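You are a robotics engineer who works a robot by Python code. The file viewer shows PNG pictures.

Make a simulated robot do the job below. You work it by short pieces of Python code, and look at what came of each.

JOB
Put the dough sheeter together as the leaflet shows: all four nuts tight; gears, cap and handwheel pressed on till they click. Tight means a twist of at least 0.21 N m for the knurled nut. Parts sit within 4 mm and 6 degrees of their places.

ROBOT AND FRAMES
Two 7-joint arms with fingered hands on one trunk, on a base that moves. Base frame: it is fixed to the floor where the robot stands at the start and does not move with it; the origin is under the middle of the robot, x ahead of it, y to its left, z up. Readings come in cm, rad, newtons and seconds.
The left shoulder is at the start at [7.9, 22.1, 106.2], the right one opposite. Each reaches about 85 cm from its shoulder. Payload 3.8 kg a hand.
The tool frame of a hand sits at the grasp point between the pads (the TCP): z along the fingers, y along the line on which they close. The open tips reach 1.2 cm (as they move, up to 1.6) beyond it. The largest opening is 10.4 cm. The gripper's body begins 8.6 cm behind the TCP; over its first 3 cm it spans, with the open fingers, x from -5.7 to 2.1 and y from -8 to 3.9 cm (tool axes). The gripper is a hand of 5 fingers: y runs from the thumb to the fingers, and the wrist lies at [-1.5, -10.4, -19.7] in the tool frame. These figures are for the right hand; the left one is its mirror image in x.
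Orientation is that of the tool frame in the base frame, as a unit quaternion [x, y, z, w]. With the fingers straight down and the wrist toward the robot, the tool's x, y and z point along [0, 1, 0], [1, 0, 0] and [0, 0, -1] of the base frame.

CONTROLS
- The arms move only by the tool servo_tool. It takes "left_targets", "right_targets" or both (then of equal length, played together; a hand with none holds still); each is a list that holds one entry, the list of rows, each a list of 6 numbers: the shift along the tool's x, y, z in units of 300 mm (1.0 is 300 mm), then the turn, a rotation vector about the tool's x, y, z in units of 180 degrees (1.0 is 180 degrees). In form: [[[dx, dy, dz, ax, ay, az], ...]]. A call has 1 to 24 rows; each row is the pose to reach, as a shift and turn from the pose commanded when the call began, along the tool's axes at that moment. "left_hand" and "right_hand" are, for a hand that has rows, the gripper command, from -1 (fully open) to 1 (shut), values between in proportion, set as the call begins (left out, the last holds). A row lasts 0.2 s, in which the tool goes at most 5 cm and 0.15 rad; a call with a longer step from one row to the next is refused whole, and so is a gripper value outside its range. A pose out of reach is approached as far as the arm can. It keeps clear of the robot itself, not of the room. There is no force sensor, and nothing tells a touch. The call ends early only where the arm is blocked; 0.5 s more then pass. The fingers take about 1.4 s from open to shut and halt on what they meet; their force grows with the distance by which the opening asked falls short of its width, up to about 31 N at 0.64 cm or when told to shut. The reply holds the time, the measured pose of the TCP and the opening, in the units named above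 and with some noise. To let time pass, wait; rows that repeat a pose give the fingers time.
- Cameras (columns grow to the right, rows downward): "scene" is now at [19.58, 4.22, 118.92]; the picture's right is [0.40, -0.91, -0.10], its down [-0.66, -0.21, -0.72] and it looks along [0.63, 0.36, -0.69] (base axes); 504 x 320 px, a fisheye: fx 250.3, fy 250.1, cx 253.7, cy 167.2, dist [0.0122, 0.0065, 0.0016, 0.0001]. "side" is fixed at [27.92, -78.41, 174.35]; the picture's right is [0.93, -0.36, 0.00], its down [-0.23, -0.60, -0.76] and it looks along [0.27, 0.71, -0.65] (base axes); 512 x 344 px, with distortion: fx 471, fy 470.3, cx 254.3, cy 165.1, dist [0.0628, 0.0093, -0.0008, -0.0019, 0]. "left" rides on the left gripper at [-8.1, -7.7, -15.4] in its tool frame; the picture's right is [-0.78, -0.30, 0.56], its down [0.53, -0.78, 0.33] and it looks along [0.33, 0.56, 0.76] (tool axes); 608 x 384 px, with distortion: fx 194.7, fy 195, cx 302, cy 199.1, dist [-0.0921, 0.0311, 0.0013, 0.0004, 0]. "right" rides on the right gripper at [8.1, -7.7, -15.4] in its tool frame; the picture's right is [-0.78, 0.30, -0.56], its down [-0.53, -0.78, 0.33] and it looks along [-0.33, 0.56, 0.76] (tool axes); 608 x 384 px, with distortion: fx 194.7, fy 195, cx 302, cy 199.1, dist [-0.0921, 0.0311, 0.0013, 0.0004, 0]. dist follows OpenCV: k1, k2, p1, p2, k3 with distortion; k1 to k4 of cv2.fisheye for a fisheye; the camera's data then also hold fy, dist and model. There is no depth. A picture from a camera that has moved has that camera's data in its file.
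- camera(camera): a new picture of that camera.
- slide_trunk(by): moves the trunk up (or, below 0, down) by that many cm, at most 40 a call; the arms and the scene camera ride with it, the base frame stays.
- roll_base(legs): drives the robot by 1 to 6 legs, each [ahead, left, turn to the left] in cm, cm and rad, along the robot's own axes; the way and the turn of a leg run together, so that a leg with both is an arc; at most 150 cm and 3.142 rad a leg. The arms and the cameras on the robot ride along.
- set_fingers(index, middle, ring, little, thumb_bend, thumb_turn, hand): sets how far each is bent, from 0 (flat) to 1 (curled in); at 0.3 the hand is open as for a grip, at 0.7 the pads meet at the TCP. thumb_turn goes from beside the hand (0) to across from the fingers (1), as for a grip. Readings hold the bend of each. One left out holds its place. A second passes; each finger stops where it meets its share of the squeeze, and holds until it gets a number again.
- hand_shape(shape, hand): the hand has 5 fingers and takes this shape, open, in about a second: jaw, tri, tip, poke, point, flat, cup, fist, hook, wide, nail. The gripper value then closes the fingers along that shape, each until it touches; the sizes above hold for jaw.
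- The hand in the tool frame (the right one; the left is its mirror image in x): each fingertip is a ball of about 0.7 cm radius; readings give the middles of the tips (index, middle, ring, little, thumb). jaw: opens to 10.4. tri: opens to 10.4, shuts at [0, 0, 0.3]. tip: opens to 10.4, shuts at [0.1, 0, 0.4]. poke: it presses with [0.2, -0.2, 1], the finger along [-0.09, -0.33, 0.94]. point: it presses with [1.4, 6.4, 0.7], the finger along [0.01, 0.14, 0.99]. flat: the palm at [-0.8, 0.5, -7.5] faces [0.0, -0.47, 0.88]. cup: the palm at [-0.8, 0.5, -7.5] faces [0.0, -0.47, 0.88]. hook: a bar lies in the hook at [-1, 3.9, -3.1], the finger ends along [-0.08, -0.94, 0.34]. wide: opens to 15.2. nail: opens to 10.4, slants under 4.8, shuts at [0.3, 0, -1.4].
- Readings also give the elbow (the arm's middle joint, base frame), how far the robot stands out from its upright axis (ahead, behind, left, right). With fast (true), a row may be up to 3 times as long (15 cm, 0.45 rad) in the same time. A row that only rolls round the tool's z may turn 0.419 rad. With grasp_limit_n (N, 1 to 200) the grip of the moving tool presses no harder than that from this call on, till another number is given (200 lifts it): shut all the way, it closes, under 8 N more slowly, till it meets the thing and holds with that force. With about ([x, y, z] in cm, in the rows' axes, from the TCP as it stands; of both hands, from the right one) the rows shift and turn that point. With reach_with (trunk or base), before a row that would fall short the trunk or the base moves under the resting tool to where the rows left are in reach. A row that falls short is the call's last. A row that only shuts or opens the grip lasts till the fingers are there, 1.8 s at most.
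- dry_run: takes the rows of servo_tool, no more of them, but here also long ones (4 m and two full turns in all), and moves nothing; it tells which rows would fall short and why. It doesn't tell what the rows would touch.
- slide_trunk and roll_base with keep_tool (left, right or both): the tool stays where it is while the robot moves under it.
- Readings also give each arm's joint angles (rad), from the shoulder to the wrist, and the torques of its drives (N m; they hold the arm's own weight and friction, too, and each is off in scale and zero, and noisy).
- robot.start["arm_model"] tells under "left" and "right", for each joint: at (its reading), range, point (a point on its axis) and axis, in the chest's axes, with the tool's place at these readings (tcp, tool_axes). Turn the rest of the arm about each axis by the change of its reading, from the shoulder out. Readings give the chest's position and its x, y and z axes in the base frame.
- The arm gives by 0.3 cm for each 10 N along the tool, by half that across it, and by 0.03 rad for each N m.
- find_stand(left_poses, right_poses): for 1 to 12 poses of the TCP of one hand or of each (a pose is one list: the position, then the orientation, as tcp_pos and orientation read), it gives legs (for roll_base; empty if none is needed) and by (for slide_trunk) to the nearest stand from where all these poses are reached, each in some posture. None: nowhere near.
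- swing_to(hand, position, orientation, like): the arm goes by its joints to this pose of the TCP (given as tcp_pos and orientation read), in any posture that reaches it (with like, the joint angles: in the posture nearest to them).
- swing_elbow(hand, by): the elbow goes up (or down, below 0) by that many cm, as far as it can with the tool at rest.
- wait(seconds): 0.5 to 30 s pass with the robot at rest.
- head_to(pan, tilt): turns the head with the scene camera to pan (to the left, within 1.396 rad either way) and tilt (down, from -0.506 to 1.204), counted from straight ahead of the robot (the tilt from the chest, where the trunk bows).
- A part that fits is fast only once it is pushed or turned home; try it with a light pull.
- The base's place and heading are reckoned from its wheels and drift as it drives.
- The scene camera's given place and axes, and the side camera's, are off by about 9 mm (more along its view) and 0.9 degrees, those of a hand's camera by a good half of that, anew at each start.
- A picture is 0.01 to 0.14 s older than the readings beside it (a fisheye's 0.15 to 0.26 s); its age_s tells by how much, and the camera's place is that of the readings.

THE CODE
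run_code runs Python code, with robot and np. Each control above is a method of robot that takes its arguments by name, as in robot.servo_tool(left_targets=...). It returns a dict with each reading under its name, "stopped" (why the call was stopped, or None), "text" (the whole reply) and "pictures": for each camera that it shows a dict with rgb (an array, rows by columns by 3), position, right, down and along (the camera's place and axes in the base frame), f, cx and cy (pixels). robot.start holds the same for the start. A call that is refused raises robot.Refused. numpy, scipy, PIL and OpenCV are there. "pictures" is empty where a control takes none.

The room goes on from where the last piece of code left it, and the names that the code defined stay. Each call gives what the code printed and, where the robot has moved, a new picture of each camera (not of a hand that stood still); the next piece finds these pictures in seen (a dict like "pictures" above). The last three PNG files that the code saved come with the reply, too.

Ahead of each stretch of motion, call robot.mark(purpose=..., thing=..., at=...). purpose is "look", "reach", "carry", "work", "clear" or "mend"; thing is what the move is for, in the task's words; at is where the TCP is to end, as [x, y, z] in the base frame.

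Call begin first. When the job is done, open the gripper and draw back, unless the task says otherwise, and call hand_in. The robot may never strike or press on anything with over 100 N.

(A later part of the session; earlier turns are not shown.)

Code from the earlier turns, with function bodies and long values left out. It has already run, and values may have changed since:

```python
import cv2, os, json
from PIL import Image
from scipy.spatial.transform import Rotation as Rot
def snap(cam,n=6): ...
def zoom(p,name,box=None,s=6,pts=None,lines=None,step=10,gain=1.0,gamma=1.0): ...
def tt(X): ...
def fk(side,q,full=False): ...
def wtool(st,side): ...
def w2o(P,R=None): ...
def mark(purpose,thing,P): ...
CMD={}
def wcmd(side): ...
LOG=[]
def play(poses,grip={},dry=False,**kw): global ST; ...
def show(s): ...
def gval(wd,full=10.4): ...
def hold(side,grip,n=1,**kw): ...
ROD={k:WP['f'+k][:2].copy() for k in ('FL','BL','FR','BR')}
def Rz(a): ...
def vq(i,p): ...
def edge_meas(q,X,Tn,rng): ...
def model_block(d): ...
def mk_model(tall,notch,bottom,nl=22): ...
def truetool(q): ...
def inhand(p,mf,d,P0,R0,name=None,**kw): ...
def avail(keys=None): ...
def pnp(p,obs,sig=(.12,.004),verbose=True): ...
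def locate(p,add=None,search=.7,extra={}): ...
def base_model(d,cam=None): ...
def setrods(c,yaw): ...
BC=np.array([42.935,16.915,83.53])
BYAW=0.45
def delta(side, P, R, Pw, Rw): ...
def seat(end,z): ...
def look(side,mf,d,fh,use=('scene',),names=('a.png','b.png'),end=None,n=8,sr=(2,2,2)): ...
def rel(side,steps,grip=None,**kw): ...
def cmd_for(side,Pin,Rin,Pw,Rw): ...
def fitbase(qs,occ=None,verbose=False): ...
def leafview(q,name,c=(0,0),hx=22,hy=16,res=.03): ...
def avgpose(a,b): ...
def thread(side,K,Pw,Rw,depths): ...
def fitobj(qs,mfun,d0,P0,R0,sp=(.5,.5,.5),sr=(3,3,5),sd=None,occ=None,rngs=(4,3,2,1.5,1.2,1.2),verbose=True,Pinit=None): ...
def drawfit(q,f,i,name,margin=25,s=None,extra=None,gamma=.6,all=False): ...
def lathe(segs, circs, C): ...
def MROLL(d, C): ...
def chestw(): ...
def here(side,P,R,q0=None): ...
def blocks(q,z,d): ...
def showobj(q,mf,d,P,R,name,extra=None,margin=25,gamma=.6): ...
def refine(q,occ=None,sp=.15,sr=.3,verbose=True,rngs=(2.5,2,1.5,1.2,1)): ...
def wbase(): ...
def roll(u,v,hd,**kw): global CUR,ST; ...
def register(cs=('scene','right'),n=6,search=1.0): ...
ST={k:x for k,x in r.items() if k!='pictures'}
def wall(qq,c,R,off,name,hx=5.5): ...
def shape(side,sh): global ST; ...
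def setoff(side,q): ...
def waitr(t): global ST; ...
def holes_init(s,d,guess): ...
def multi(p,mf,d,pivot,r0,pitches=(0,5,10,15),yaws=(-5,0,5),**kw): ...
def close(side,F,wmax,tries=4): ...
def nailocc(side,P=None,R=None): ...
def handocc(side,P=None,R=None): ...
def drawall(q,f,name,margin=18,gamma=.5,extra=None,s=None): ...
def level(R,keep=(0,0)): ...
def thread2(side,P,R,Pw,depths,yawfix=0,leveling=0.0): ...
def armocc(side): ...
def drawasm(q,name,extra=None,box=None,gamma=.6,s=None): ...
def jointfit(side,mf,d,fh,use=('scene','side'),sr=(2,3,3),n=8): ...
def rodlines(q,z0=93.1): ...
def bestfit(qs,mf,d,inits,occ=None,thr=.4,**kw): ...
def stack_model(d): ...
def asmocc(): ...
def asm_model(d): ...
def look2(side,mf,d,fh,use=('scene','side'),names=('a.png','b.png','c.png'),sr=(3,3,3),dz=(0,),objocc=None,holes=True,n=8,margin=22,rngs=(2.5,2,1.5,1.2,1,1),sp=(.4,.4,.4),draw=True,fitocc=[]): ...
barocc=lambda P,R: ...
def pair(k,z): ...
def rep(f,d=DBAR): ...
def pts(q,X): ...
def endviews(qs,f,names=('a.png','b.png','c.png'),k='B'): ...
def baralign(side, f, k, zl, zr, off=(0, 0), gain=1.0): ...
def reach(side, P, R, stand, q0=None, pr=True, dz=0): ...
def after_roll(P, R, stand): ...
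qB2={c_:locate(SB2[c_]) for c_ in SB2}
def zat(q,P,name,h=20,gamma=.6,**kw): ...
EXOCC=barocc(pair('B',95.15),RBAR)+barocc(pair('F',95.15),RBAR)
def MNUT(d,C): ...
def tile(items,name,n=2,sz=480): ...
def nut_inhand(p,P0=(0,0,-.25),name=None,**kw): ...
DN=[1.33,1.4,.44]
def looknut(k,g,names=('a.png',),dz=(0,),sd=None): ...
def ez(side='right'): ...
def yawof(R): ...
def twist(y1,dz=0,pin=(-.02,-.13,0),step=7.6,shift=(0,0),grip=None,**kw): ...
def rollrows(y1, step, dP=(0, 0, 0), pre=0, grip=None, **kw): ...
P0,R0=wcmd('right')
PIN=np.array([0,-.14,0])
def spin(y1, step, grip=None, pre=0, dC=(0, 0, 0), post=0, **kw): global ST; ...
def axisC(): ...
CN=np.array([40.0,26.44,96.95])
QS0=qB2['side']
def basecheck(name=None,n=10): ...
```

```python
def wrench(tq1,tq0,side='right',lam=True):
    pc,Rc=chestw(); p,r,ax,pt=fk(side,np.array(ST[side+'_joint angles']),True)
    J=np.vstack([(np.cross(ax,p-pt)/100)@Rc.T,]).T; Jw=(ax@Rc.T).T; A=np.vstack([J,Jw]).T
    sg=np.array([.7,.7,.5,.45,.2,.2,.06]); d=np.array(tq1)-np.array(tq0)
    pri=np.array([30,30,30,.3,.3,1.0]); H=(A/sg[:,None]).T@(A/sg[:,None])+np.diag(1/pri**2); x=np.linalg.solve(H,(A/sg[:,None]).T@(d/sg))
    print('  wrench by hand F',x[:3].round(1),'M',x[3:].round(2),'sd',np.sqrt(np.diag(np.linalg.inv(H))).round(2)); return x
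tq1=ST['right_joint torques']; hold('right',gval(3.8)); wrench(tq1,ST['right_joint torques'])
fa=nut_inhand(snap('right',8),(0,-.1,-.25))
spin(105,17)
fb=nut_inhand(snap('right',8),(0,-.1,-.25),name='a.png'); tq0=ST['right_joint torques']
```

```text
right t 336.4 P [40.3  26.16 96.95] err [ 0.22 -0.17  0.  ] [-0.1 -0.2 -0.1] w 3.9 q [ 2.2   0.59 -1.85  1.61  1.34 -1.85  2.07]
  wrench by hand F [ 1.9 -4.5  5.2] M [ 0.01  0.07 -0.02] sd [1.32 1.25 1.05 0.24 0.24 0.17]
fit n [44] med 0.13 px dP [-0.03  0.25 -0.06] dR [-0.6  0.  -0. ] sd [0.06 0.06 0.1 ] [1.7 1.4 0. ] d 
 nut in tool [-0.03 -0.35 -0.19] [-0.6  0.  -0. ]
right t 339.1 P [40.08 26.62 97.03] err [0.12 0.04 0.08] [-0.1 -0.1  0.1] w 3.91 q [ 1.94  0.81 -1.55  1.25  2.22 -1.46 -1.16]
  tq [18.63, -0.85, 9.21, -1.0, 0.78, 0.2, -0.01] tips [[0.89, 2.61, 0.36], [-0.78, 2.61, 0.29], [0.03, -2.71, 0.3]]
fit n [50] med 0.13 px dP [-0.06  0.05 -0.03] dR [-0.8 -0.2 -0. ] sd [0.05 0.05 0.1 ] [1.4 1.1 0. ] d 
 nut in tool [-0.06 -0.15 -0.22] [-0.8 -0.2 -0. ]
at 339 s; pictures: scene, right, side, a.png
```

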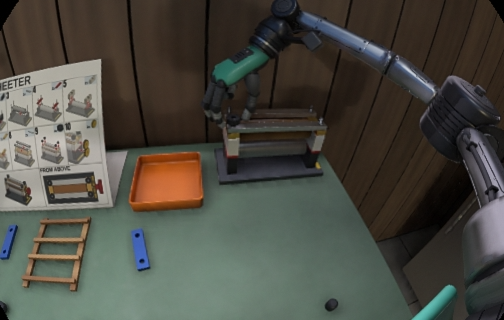

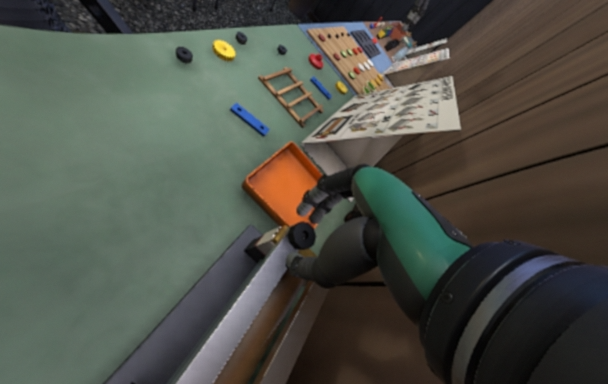

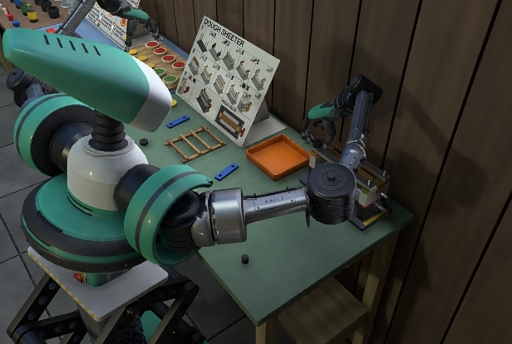

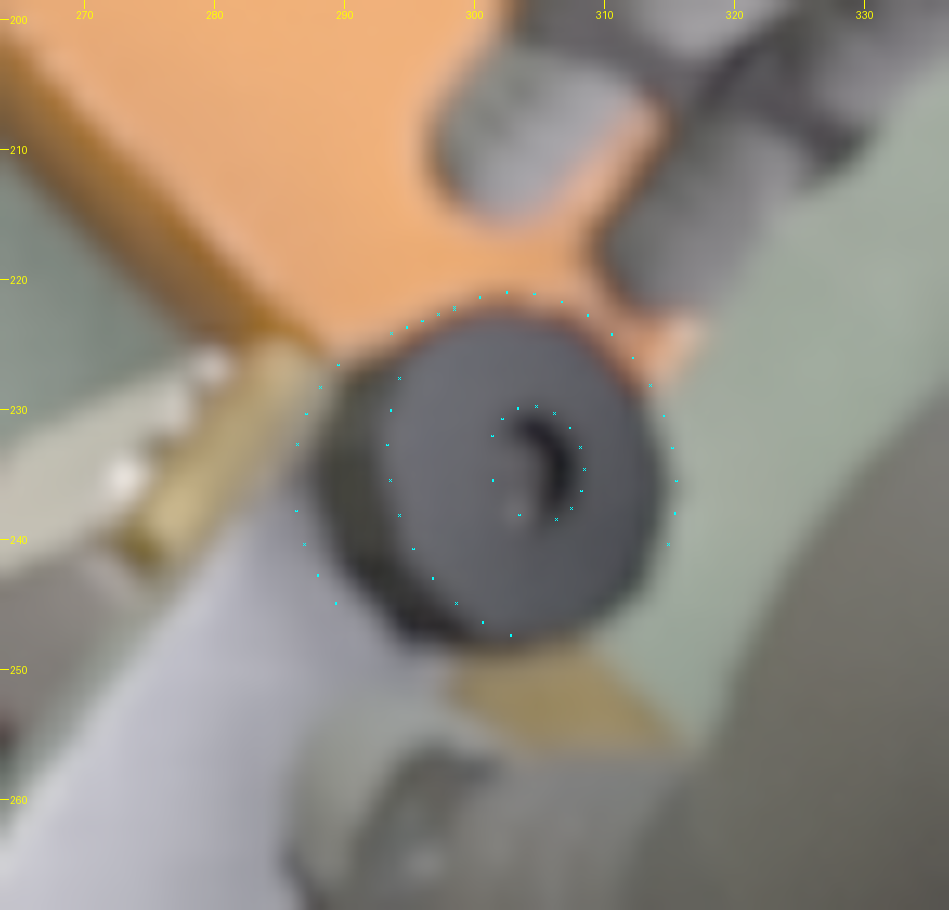

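```python
PIN=np.array([0,-.04,0])
def nutz(k,z0,name=None):
    S={c:snap(c,10) for c in ('scene','side')}; q={c:locate(S[c]) for c in S}
    Pt,Rtt=wtool(ST,'right'); ho=handocc('right',Pt,Rtt); Pn=np.r_[ROD[k],z0]
    oc=asmocc()+ho+EXOCC+[(Pn-[0,0,.7],Pn-[0,0,.71],1.6)]+armocc('right')
    qs=[refine(q[c],oc,sp=.15,sr=.15,verbose=False) for c in S]
    f=fitobj(qs,MNUT,DN,Pn,np.eye(3),occ=ho+armocc('right'),rngs=(2,1.5,1.2,1),sr=(.01,.01,.01),sp=(.02,.05,.3),verbose=False)
    print('  nut top',f['P'][2].round(2))
    if name:
        ims=[]
        for i,q_ in enumerate(qs):
            zat(q_,np.r_[ROD[k],96.4],'t.png',(14,12)[i],gamma=.5,lines=pts(q_,f['Xs'][i])); ims.append(np.array(Image.open('t.png').convert('RGB').resize((500,500))))
        p=snap('right',10); zoom(p,'t.png',(280,210,330,260),s=10,gamma=.45); ims.append(np.array(Image.open('t.png').convert('RGB').resize((500,500))))
        Image.fromarray(np.hstack(ims)).save(name); os.remove('t.png')
    return f['P'][2]
import io,contextlib
def quiet(fn,*a,**k):
    with contextlib.redirect_stdout(io.StringIO()): return fn(*a,**k)
def stroke(y0,y1,dz,F=14,dxy=(0,0)):
    quiet(spin,y1,11,grip=1,pre=4,dC=[*dxy,dz],grasp_limit_n=F); tq1=ST['right_joint torques']; ft=[ST['right_fingertips'][i] for i in (0,1,4)]; e1=ez()
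    quiet(hold,'right',gval(3.8)); print('t',ST['t'],'tips',ft,'err',e1.round(2)); x=wrench(tq1,ST['right_joint torques'])
    fa=quiet(nut_inhand,snap('right',6),(0,-.1,-.25))
    if y0 is not None:
        quiet(spin,y0,17); fb=quiet(nut_inhand,snap('right',6),(0,-.1,-.25)); print('  in tool end',fa['P'].round(2),'start',fb['P'].round(2),'cmd z',wcmd('right')[0][2].round(2))
    return x
zn=quiet(nutz,'FL',97.2); print(zn)
for i in range(2):
    stroke(105,-55,-.1); zn=quiet(nutz,'FL',zn-.08,('a.png','b.png')[i]); print('  top',zn)
```

```text
97.27744158887965
t 346.1 tips [[0.87, 1.51, 0.38], [-0.9, 1.38, 0.38], [-0.02, -2.02, 0.32]] err [-0.02 -0.04  0.  ]
  wrench by hand F [ 0.6  0.9 -1.1] M [0.02 0.11 0.01] sd [1.32 1.25 1.05 0.24 0.24 0.17]
  in tool end [-0.03 -0.12 -0.27] start [-0.15 -0.16 -0.27] cmd z 96.85
  top 97.30975079547972
t 355.6 tips [[0.85, 1.4, 0.44], [-0.95, 1.6, 0.34], [0.03, -1.91, 0.34]] err [ 0.19 -0.01  0.15]
  wrench by hand F [-2.7 -0.5  1. ] M [-0.04  0.04 -0.13] sd [1.32 1.25 1.06 0.24 0.24 0.17]
  in tool end [-0.12 -0.02 -0.2 ] start [-0.11 -0.16 -0.26] cmd z 96.75
  top 97.2936229606771
at 358 s; pictures: scene, side, a.png, b.png
```

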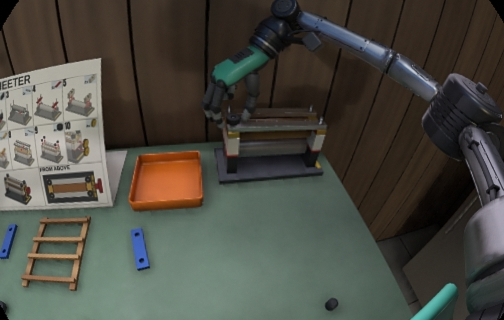

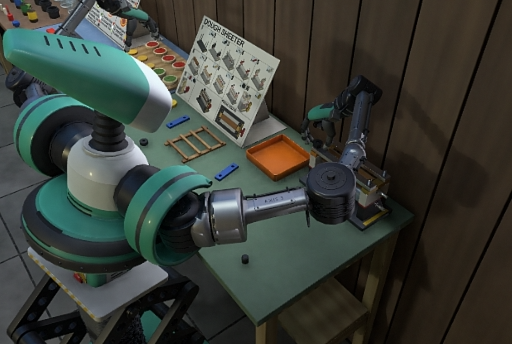

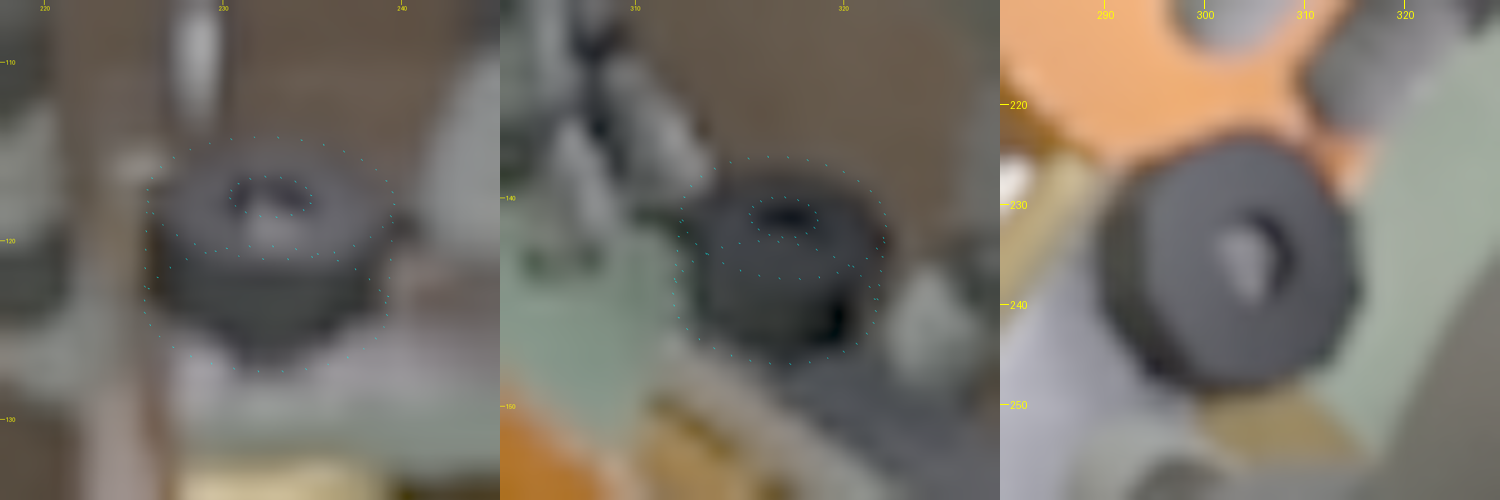

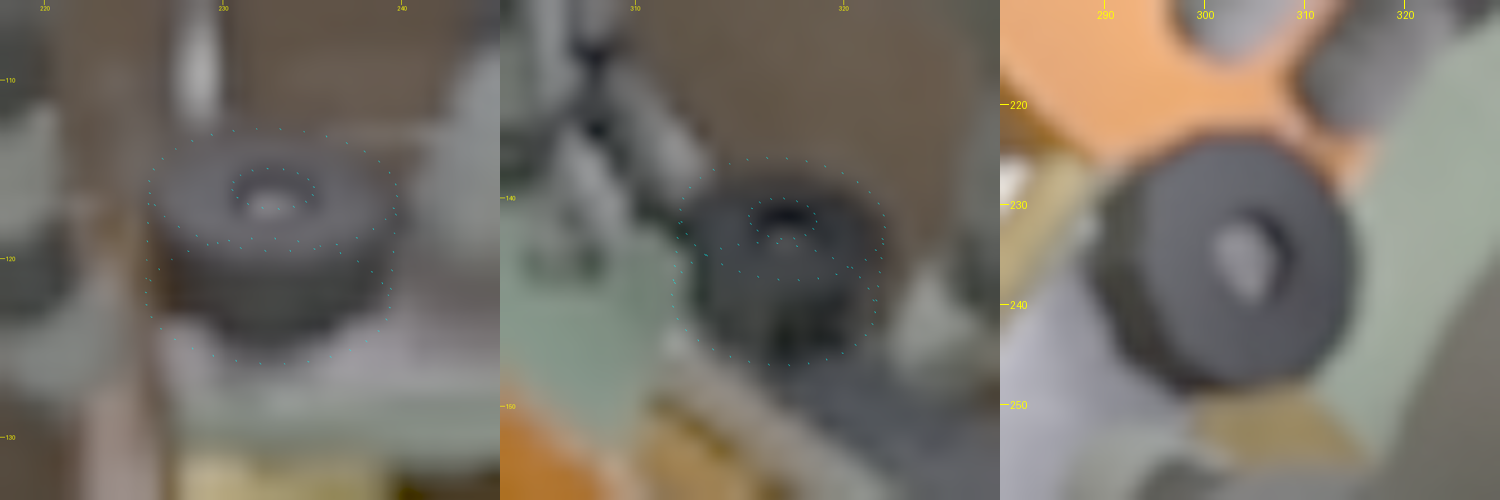

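```python
def crop(p,box=(280,210,330,260),s=8,gamma=.45):
    zoom(p,'t.png',box,s=s,gamma=gamma); a=np.array(Image.open('t.png').convert('RGB').resize((400,400))); os.remove('t.png'); return a
ims=[]
for i in range(3):
    x=stroke(105,-55,-.07,dxy=(.06,0) if i==0 else (0,0)); ims.append(crop(snap('right',10)))
    if abs(x[5])>.27: break
Image.fromarray(np.hstack(ims)).save('a.png'); basecheck()
```

```text
t 365.4 tips [[0.91, 1.49, 0.45], [-0.76, 1.51, 0.45], [-0.17, -1.79, 0.22]] err [-0.03 -0.    0.09]
  wrench by hand F [4.8 1.5 1.5] M [ 0.04  0.01 -0.04] sd [1.32 1.25 1.06 0.24 0.24 0.16]
  in tool end [-0.19 -0.05 -0.28] start [-0.05 -0.12 -0.27] cmd z 96.68
t 374.6 tips [[0.86, 1.24, 0.48], [-0.94, 1.47, 0.42], [-0.11, -1.98, 0.29]] err [ 0.2  -0.06 -0.02]
  wrench by hand F [-0.7  2.9 -0.4] M [-0.15  0.07 -0.19] sd [1.32 1.25 1.06 0.24 0.24 0.17]
  in tool end [-0.24 -0.07 -0.27] start [ 0.   -0.1  -0.25] cmd z 96.61
t 384.0 tips [[0.86, 1.48, 0.37], [-0.94, 1.39, 0.37], [0.01, -1.92, 0.35]] err [ 0.18 -0.16  0.06]
  wrench by hand F [5.4 3.6 1. ] M [-0.04  0.   -0.08] sd [1.32 1.25 1.06 0.24 0.24 0.17]
  in tool end [-0.14 -0.11 -0.31] start [-0.01 -0.04 -0.25] cmd z 96.54
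 base shift [-0.07  0.01  0.61]
at 387 s; pictures: scene, side, a.png
```

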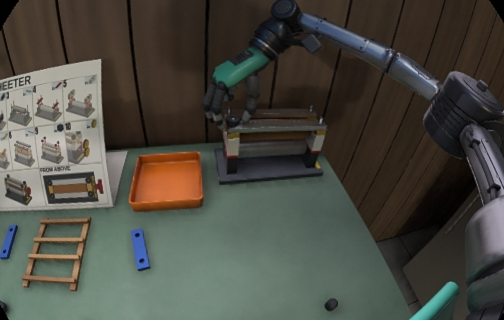

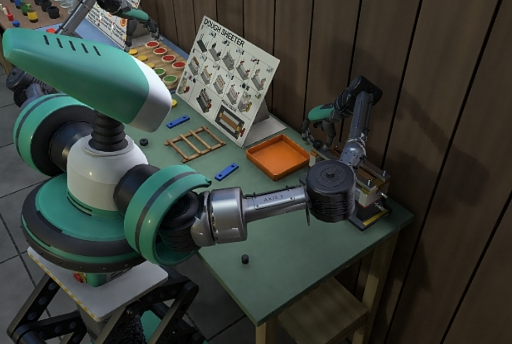

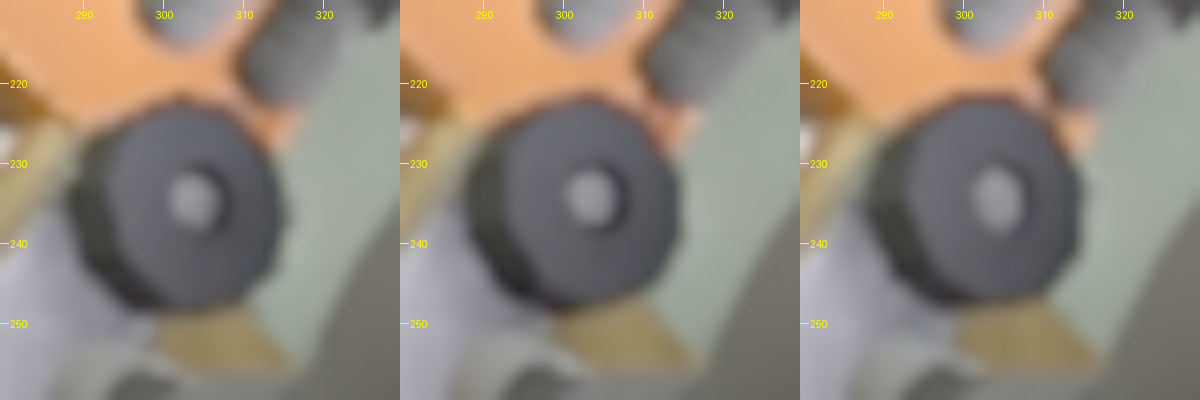

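```python
p=snap('side',20); A=QS0['rgb'].astype(float); B_=p['rgb'].astype(float)
box=(290,160,400,240); f_=lambda im:np.array(Image.fromarray(np.clip(im,0,255).astype(np.uint8)).crop(box).resize((880,640),Image.BICUBIC))
Image.fromarray(f_(128+3*(B_-A*B_[240:300,100:260].mean()/A[240:300,100:260].mean()))).save('a.png')
ps=snap('scene',20); qs_=locate(ps)
Pt,Rtt=wtool(ST,'right'); oc=asmocc()+EXOCC+armocc('right')+handocc('right',Pt,Rtt)
f=fitobj([qs_],asm_model,[0],BC,Rz(BYAW),sp=(.3,.3,.1),sr=(.1,.1,1.5),occ=oc,rngs=(3,2,1.5,1.2,1)); drawfit(qs_,f,0,'b.png',margin=8)
```

```text
pnp scene 3 med 0.08 max 0.2 [-0.02 -0.05  0.02] [ 0.5 -0.9 -0.7]
fit n [257] med 0.18 px dP [ 0.04 -0.03 -0.05] dR [ 0.   0.  -0.1] sd [0.04 0.02 0.04] [0.1 0.1 0.1] d
at 387 s; pictures: a.png, b.png
```

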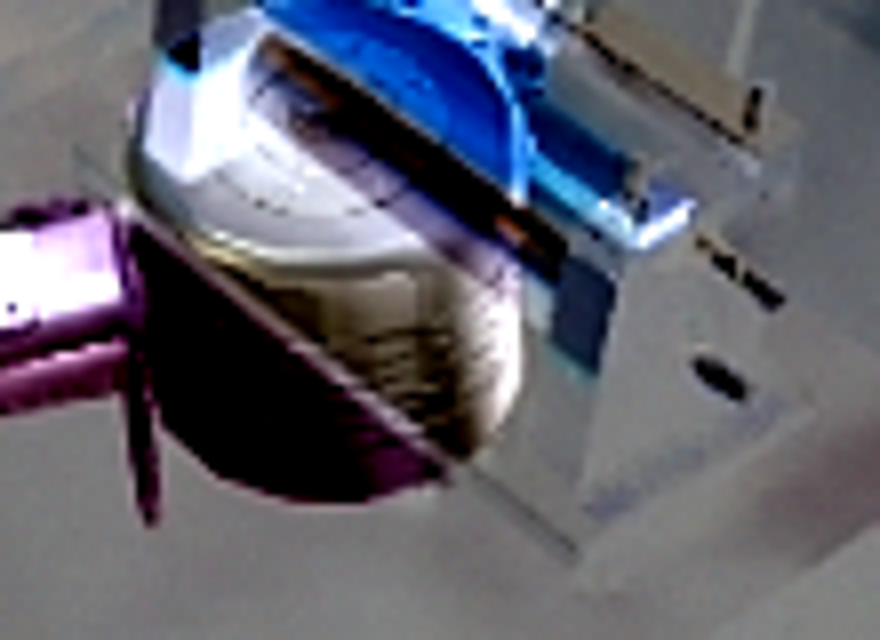

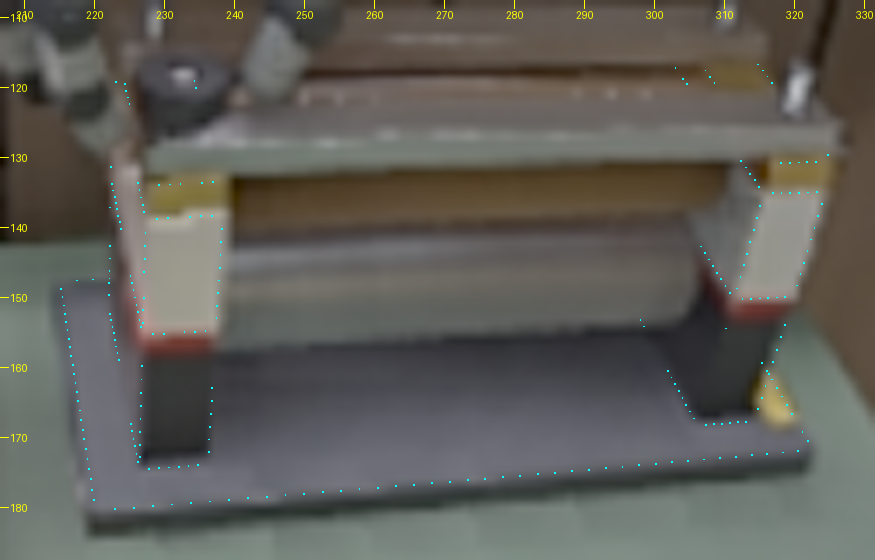

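```python
PIN=np.array([.08,-.05,0]); ims=[]
for i in range(3):
    x=stroke(105,-55,-.06); ims.append(crop(snap('right',10)))
    if abs(x[5])>.27: break
Image.fromarray(np.hstack(ims)).save('a.png'); nutz('FL',96.7,'b.png')
```

```text
t 393.5 tips [[0.85, 1.44, 0.42], [-0.88, 1.58, 0.37], [0.08, -1.88, 0.33]] err [0.34 0.03 0.12]
  wrench by hand F [-3.1 -1.1 -1.1] M [-0.13  0.04 -0.14] sd [1.32 1.25 1.06 0.24 0.24 0.16]
  in tool end [-0.03  0.07 -0.23] start [-0.06  0.02 -0.27] cmd z 96.48
t 402.9 tips [[0.87, 1.6, 0.44], [-0.88, 1.44, 0.3], [0.02, -1.94, 0.33]] err [ 0.04 -0.05  0.12]
  wrench by hand F [-0.5  0.2 -0.9] M [-0.01  0.05 -0.04] sd [1.32 1.25 1.06 0.24 0.24 0.17]
  in tool end [-0.03  0.01 -0.24] start [-0.02 -0.08 -0.25] cmd z 96.42
t 412.6 tips [[1.01, 1.0, 0.45], [-0.86, 1.19, 0.26], [-0.41, -1.54, 0.24]] err [0.34 0.06 0.19]
  wrench by hand F [-2.2 -6.7  1.6] M [-0.05 -0.01 -0.19] sd [1.32 1.24 1.07 0.24 0.24 0.16]
  in tool end [ 0.01 -0.15 -0.24] start [-0.06 -0.08 -0.25] cmd z 96.36
 pnp scene 3 med 0.06 max 0.1 [-0.03 -0.08  0.04] [ 1.  -0.9 -1. ]
 pnp side 5 med 0.12 max 0.2 [0. 0. 0.] [ 0. -0. -0.]
  nut top 96.87
at 415 s; pictures: scene, side, a.png, b.png
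```

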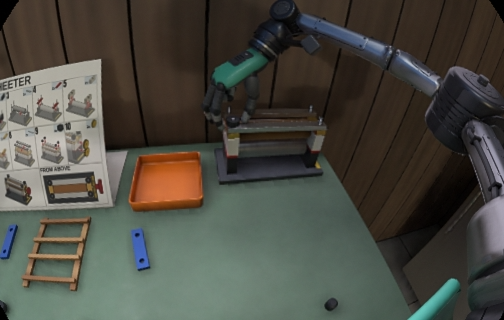

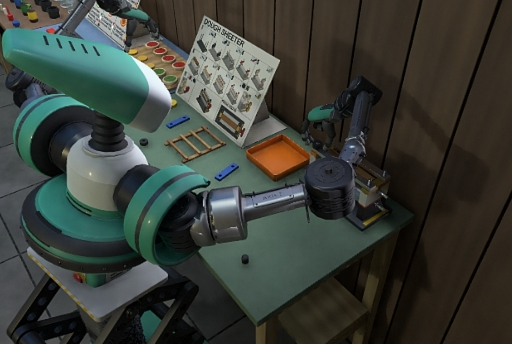

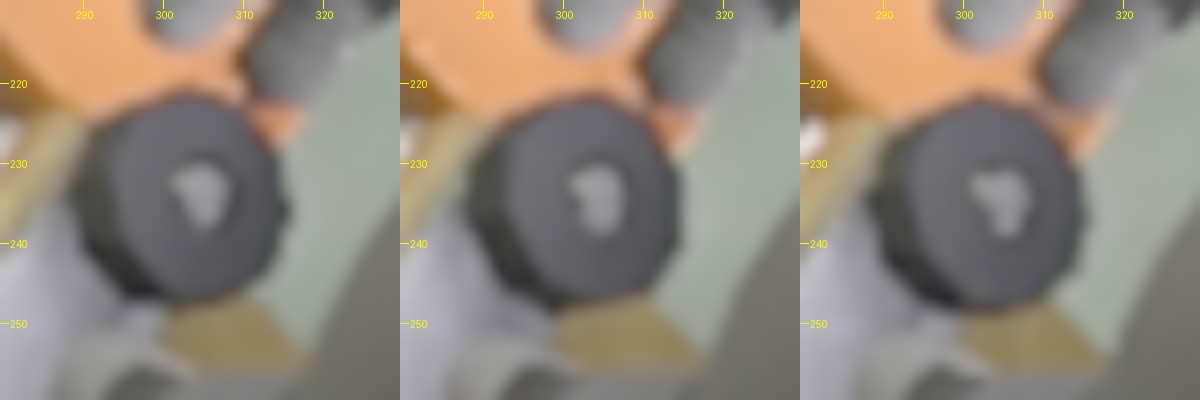

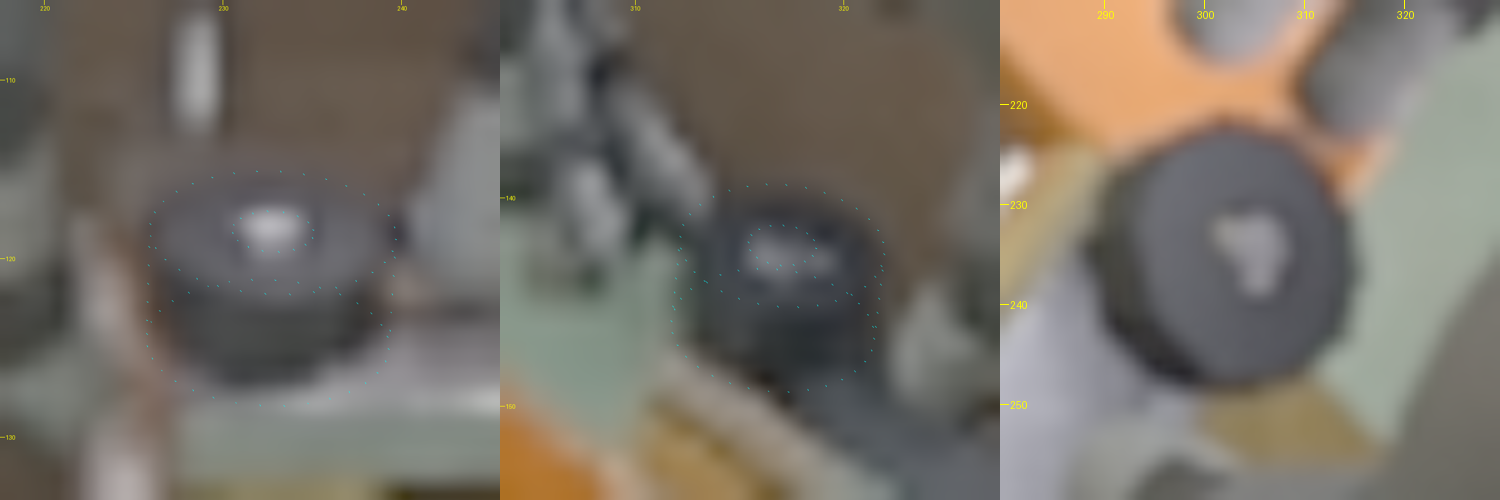

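```python
def avgtq(n=1): return np.array(ST['right_joint torques'])
hold('right',1.0,n=1,grasp_limit_n=28)
tqa=avgtq(); print(tqa,[ST['right_fingertips'][i] for i in (0,1,4)])
ims=[crop(snap('right',8))]; rec=[]
for y in (93,81,69):
    spin(y,6); rec.append(avgtq()); wrench(rec[-1],tqa); ims.append(crop(snap('right',8)))
Image.fromarray(np.hstack(ims)).save('a.png')
```

```text
right t 416.6 P [40.05 26.77 96.42] err [0.03 0.2  0.06] [-0.  -0.1 -0.2] w 1.06 q [ 2.04  0.8  -1.72  1.25  2.32 -1.4  -1.2 ]
[16.05 -0.87  7.74 -1.39  0.47  0.18 -0.08] [[0.9, 1.08, 0.46], [-0.87, 1.05, 0.53], [0.0, -1.96, 0.35]]
right t 417.7 P [39.8  26.74 96.52] err [-0.23  0.18  0.16] [0.1 0.1 0.1] w 0.33 q [ 2.06  0.88 -1.73  1.38  2.26 -1.27 -0.98]
  tq [16.13, -1.11, 8.14, -2.48, -0.32, 0.14, -0.14] tips [[0.66, 0.82, 0.5], [-0.87, 1.05, 0.53], [-0.27, -1.6, 0.3]]
  wrench by hand F [ 2.3 -1.1  0.6] M [-0.33  0.03  0.02] sd [1.44 1.07 1.01 0.23 0.27 0.17]
right t 418.8 P [40.1  26.46 96.49] err [ 0.05 -0.09  0.13] [-0.1  0.   0.1] w 0.02 q [ 2.13  0.94 -1.8   1.5   2.18 -1.13 -0.75]
  tq [15.21, -3.27, 9.14, -1.09, 0.83, 0.97, -0.12] tips [[1.3, 0.48, 0.5], [-1.31, 0.73, 0.4], [-0.69, -1.34, 0.17]]
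  wrench by hand F [ 2.4  5.1 -0.4] M [-0.06  0.1   0.13] sd [1.42 1.11 1.02 0.23 0.26 0.17]
right t 419.9 P [40.48 26.93 96.58] err [0.43 0.41 0.22] [ 0.4 -0.6 -0.2] w 0.01 q [ 2.17  0.99 -1.84  1.61  2.05 -1.01 -0.46]
  tq [15.01, 1.95, 7.12, -1.73, 0.11, -2.39, -0.09] tips [[1.07, 0.42, 0.52], [-0.79, 0.48, 0.33], [-1.08, 1.0, -0.58]]
  wrench by hand F [ -7.2 -10.2   2.2] M [-0.17  0.08  0.01] sd [1.42 1.16 1.03 0.23 0.26 0.17]
at 420 s; pictures: scene, right, side, a.png
```

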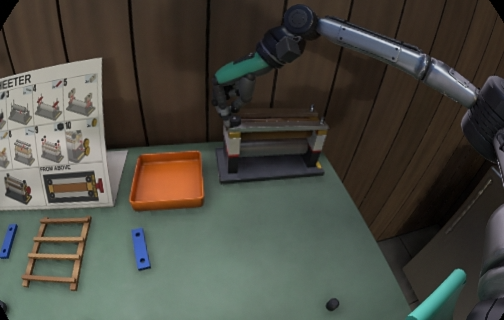

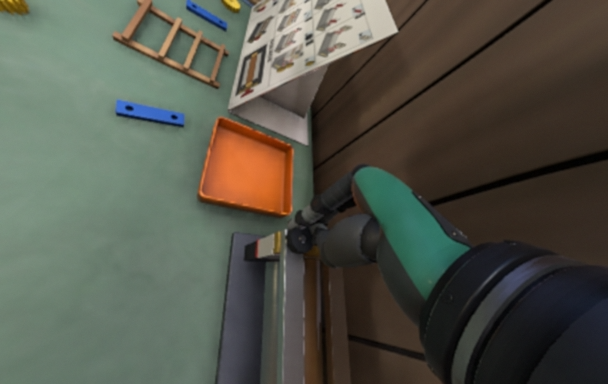

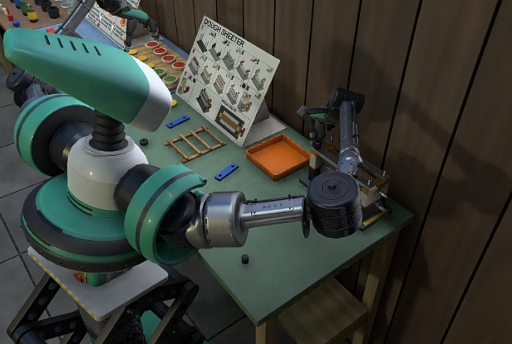

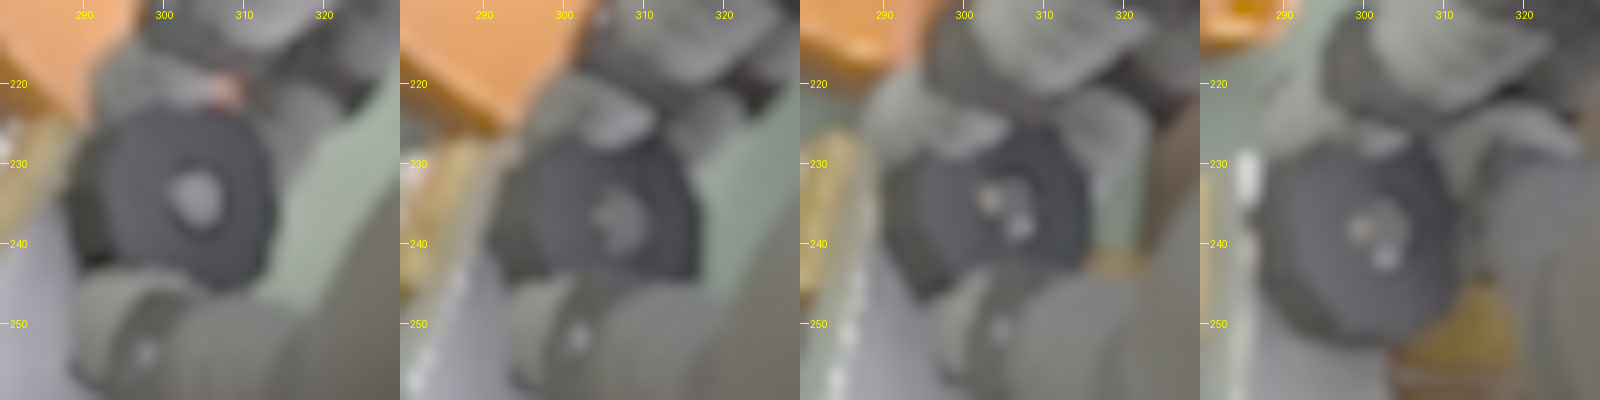

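```python
mark('mend','nut',np.r_[ROD['FL'],96.4])
tq1=ST['right_joint torques']
hold('right',gval(3.8)); wrench(tq1,ST['right_joint torques']); print(ST['right_fingertips'],ST['right_bend'])
fa=nut_inhand(snap('right',10),(0,-.1,-.25),name='a.png')
ps=snap('scene',16); qs_=locate(ps)
Pt,Rtt=wtool(ST,'right'); oc=asmocc()+EXOCC+armocc('right')+handocc('right',Pt,Rtt)
f=fitobj([qs_],asm_model,[0],BC,Rz(BYAW),sp=(.3,.3,.1),sr=(.1,.1,1.5),occ=oc,rngs=(3,2,1.5,1.2,1)); drawfit(qs_,f,0,'b.png',margin=8)
for c_,s_ in LOG[-12:]: print(s_['t'],s_['right_gripper_width'],s_['right_bend'],s_['right_joint torques'])
```

```text
right t 421.6 P [40.11 26.4  96.46] err [ 0.06 -0.12  0.1 ] [ 0.1 -0.3 -0.1] w 3.79 q [ 2.17  1.   -1.84  1.61  2.05 -1.02 -0.47]
  wrench by hand F [-10.3 -12.7   1.3] M [ 0.01 -0.1  -0.07] sd [1.42 1.16 1.03 0.23 0.26 0.17]
[[0.95, 2.65, 0.33], [-0.76, 2.55, 0.37], [-2.5, -0.75, -5.45], [-3.77, -0.75, -6.19], [0.04, -2.61, 0.24]] [0.56, 0.56, 0.95, 0.96, 0.56, 1.0]
fit n [41] med 0.16 px dP [ 0.03 -0.1   0.03] dR [ 1.3 -0.3 -0. ] sd [0.05 0.05 0.1 ] [1.3 1.3 0. ] d 
 nut in tool [ 0.03  0.   -0.28] [ 1.3 -0.3 -0. ]
 pnp scene 3 med 0.05 max 0.1 [-0.01 -0.06  0.01] [ 0.8 -0.2 -2.3]
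fit n [272] med 0.21 px dP [-0.02 -0.07 -0.09] dR [-0.  -0.  -0.1] sd [0.04 0.02 0.04] [0.1 0.1 0.1] d 
396.2 3.83 [0.55, 0.55, 0.95, 0.96, 0.55, 1.0] [18.59, -0.36, 9.41, -1.6, 0.76, 0.31, -0.02]
401.4 1.64 [0.63, 0.65, 1.0, 1.0, 0.62, 1.0] [16.16, -1.04, 7.96, -3.4, -0.11, -0.48, -0.13]
402.9 3.96 [0.55, 0.52, 0.96, 0.98, 0.55, 1.0] [17.04, -0.95, 8.01, -3.55, -0.34, -0.43, -0.11]
405.6 3.7 [0.55, 0.55, 0.95, 0.96, 0.56, 1.0] [17.86, -1.25, 8.77, -1.74, 0.69, 0.22, 0.0]
411.1 1.02 [0.67, 0.67, 1.0, 1.0, 0.64, 1.0] [17.36, 1.37, 6.62, -4.38, -0.69, -2.19, -0.05]
412.6 3.74 [0.55, 0.56, 0.95, 0.96, 0.55, 1.0] [17.33, -0.91, 8.19, -3.7, -0.45, -0.41, -0.06]
415.3 3.75 [0.55, 0.56, 0.95, 0.96, 0.55, 1.0] [17.77, -0.49, 8.65, -1.5, 0.7, 0.28, -0.03]
416.6 1.06 [0.65, 0.67, 0.95, 0.96, 0.62, 1.0] [16.05, -0.87, 7.74, -1.39, 0.47, 0.18, -0.08]
417.7 0.33 [0.67, 0.67, 1.0, 1.0, 0.64, 1.0] [16.13, -1.11, 8.14, -2.48, -0.32, 0.14, -0.14]
418.8 0.02 [0.68, 0.69, 1.0, 1.0, 0.66, 1.0] [15.21, -3.27, 9.14, -1.09, 0.83, 0.97, -0.12]
419.9 0.01 [0.67, 0.71, 1.0, 1.0, 0.78, 1.0] [15.01, 1.95, 7.12, -1.73, 0.11, -2.39, -0.09]
421.6 3.79 [0.56, 0.56, 0.95, 0.96, 0.56, 1.0] [15.37, -2.51, 9.44, -2.22, 0.36, 0.65, -0.1]
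at 422 s; pictures: scene, right, side, a.png, b.png
```

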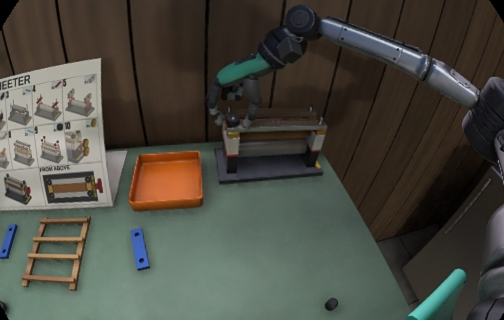

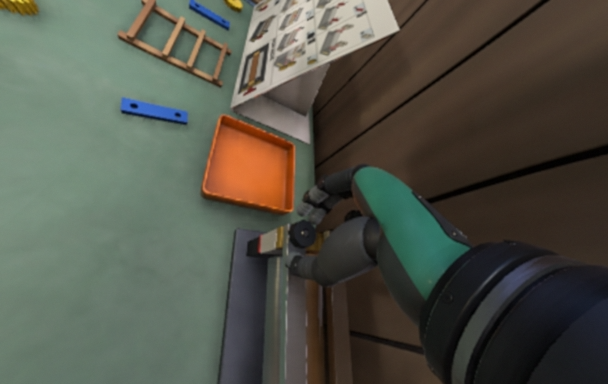

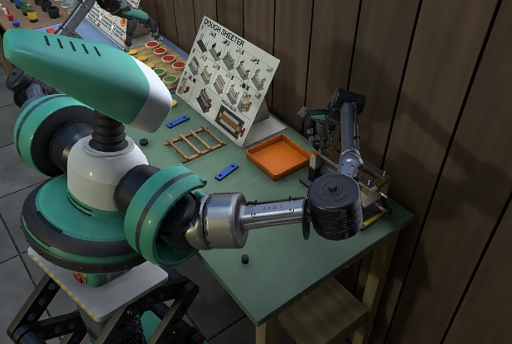

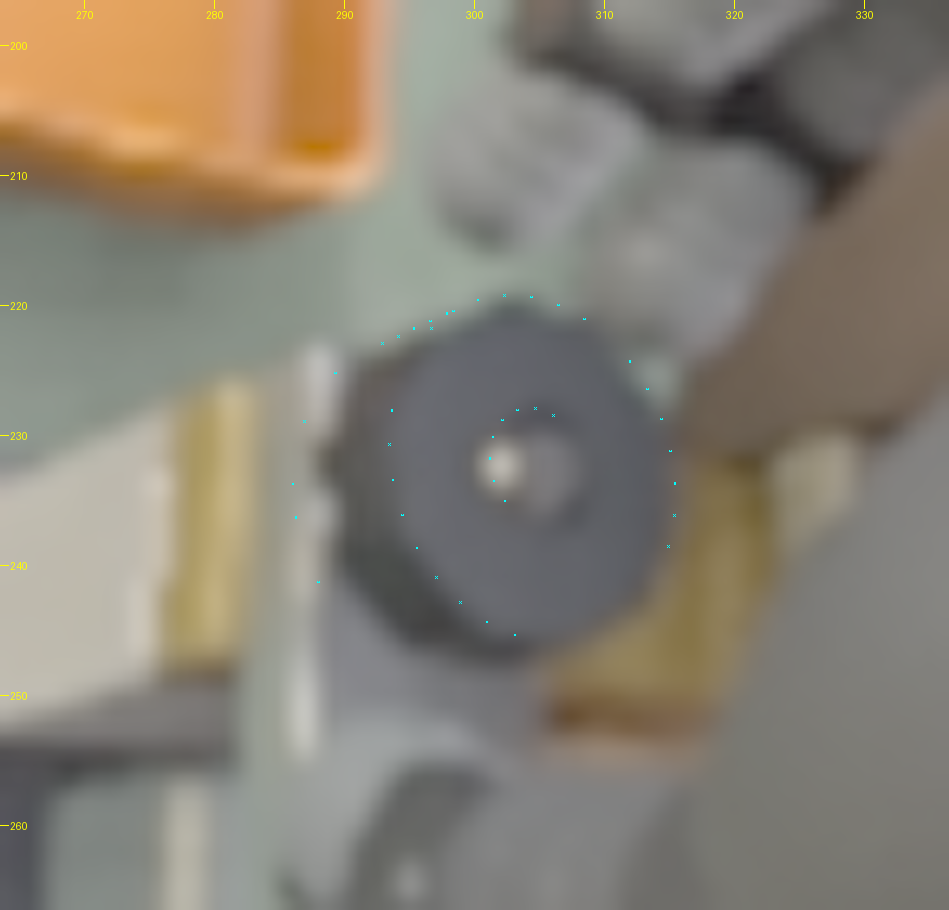

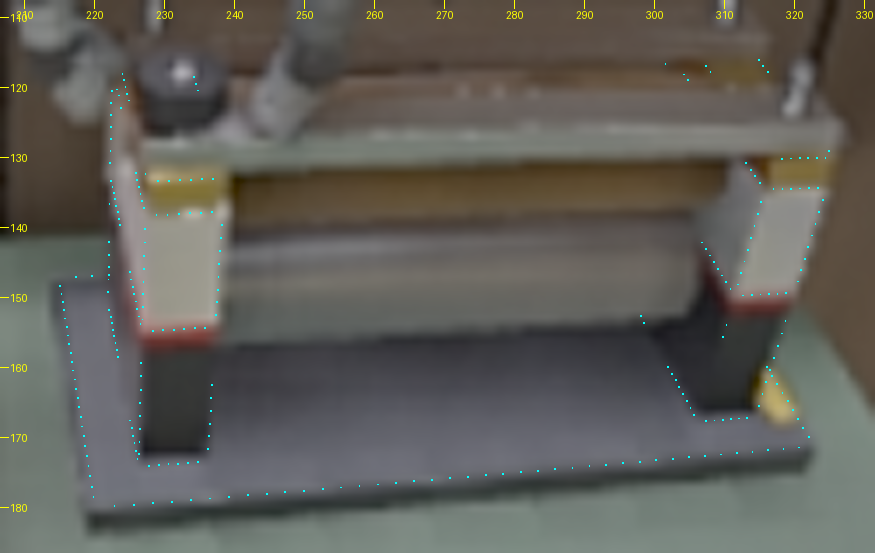

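```python
p_,r_,ax,pt=fk('right',np.array(ST['right_joint angles']),True)
for i in range(7): print(i+1,'axis in tool',(r_.T@ax[i]).round(2),'lever (m) for F in tool',(r_.T@np.cross(ax[i],p_-pt[i])/100).round(3))
print(ST['text'][:1500])
def nutview(name,extra=()):
    ps=locate(snap('scene',24)); pd=locate(snap('side',24))
    tile([(ps,np.r_[ROD['FL'],96],12,.5),(pd,np.r_[ROD['FL'],96],10,.5)],name)
nutview('a.png')
```

```text
1 axis in tool [-0.55 -0.84 -0.  ] lever (m) for F in tool [-0.097  0.065 -0.505]
2 axis in tool [-0.31  0.2   0.93] lever (m) for F in tool [-0.253 -0.344 -0.01 ]
3 axis in tool [-0.88 -0.43 -0.2 ] lever (m) for F in tool [ 0.01   0.185 -0.437]
4 axis in tool [ 0.2   0.04 -0.98] lever (m) for F in tool [0.394 0.099 0.086]
5 axis in tool [-0.39  0.92 -0.04] lever (m) for F in tool [ 0.186  0.076 -0.054]
6 axis in tool [-0.89 -0.36  0.27] lever (m) for F in tool [-0.1    0.18  -0.088]
7 axis in tool [-0.   0.6  0.8] lever (m) for F in tool [ 0.035  0.012 -0.009]
t: 421.6
left_tcp_pos: [45.31, 69.9, 106.05]
left_orientation: [0.541, 0.841, 0.002, 0.001]
left_gripper_width: 10.38
left_shape: jaw
left_bend: [0.3, 0.3, 0.3, 0.3, 0.3, 0.97]
left_fingertips: [[-0.6, 5.77, 0.22], [1.07, 5.84, 0.3], [2.85, 6.0, 0.03], [4.29, 5.71, -1.9], [0.01, -5.92, 0.22]]
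left_joint angles: [1.388, 1.321, -0.536, 1.517, 1.391, -1.55, 0.023]
left_joint torques: [10.12, 4.92, 5.88, 0.94, 0.02, 0.7, -0.04]
left_elbow: [11.46, 53.88, 106.75]
right_tcp_pos: [80.98, 11.88, 96.46]
right_orientation: [0.044, 0.999, 0.002, 0.002]
right_gripper_width: 3.79
right_shape: tri
right_bend: [0.56, 0.56, 0.95, 0.96, 0.56, 1.0]
right_fingertips: [[0.95, 2.65, 0.33], [-0.76, 2.55, 0.37], [-2.5, -0.75, -5.45], [-3.77, -0.75, -6.19], [0.04, -2.61, 0.24]]
right_joint angles: [2.175, 0.998, -1.836, 1.614, 2.051, -1.025, -0.469]
right_joint torques: [15.37, -2.51, 9.44, -2.22, 0.36, 0.65, -0.1]
right_elbow: [63.61, -26.38, 114.08]
right joints allow a turn about the tool's z of: [3.491, -1.571]
trunk travel left (down, up): [-16.5, 29.1]
robot x, y, heading: [20.69, 1.71, 0.494]
stands out: [64.3, 37.3, 55.9, 52.2]
chest position: [23.77, 3.55, 108.78]
chest axes: [[0.8598, 0.4601, -0.2212], [-0.4718, 0.8817, -0.0001], [0.195, 0.1044, 0.9752]]
head pan, tilt: [-0.419, 0.522]
 pnp scene 3 med 0.05 max 0.1 [-0.01 -0.06  0.01] [ 0.8 -0.2 -2.3]
 pnp side 5 med 0.12 max 0.2 [0. 0. 0.] [ 0. -0. -0.]
at 422 s; pictures: t.png, a.png
```

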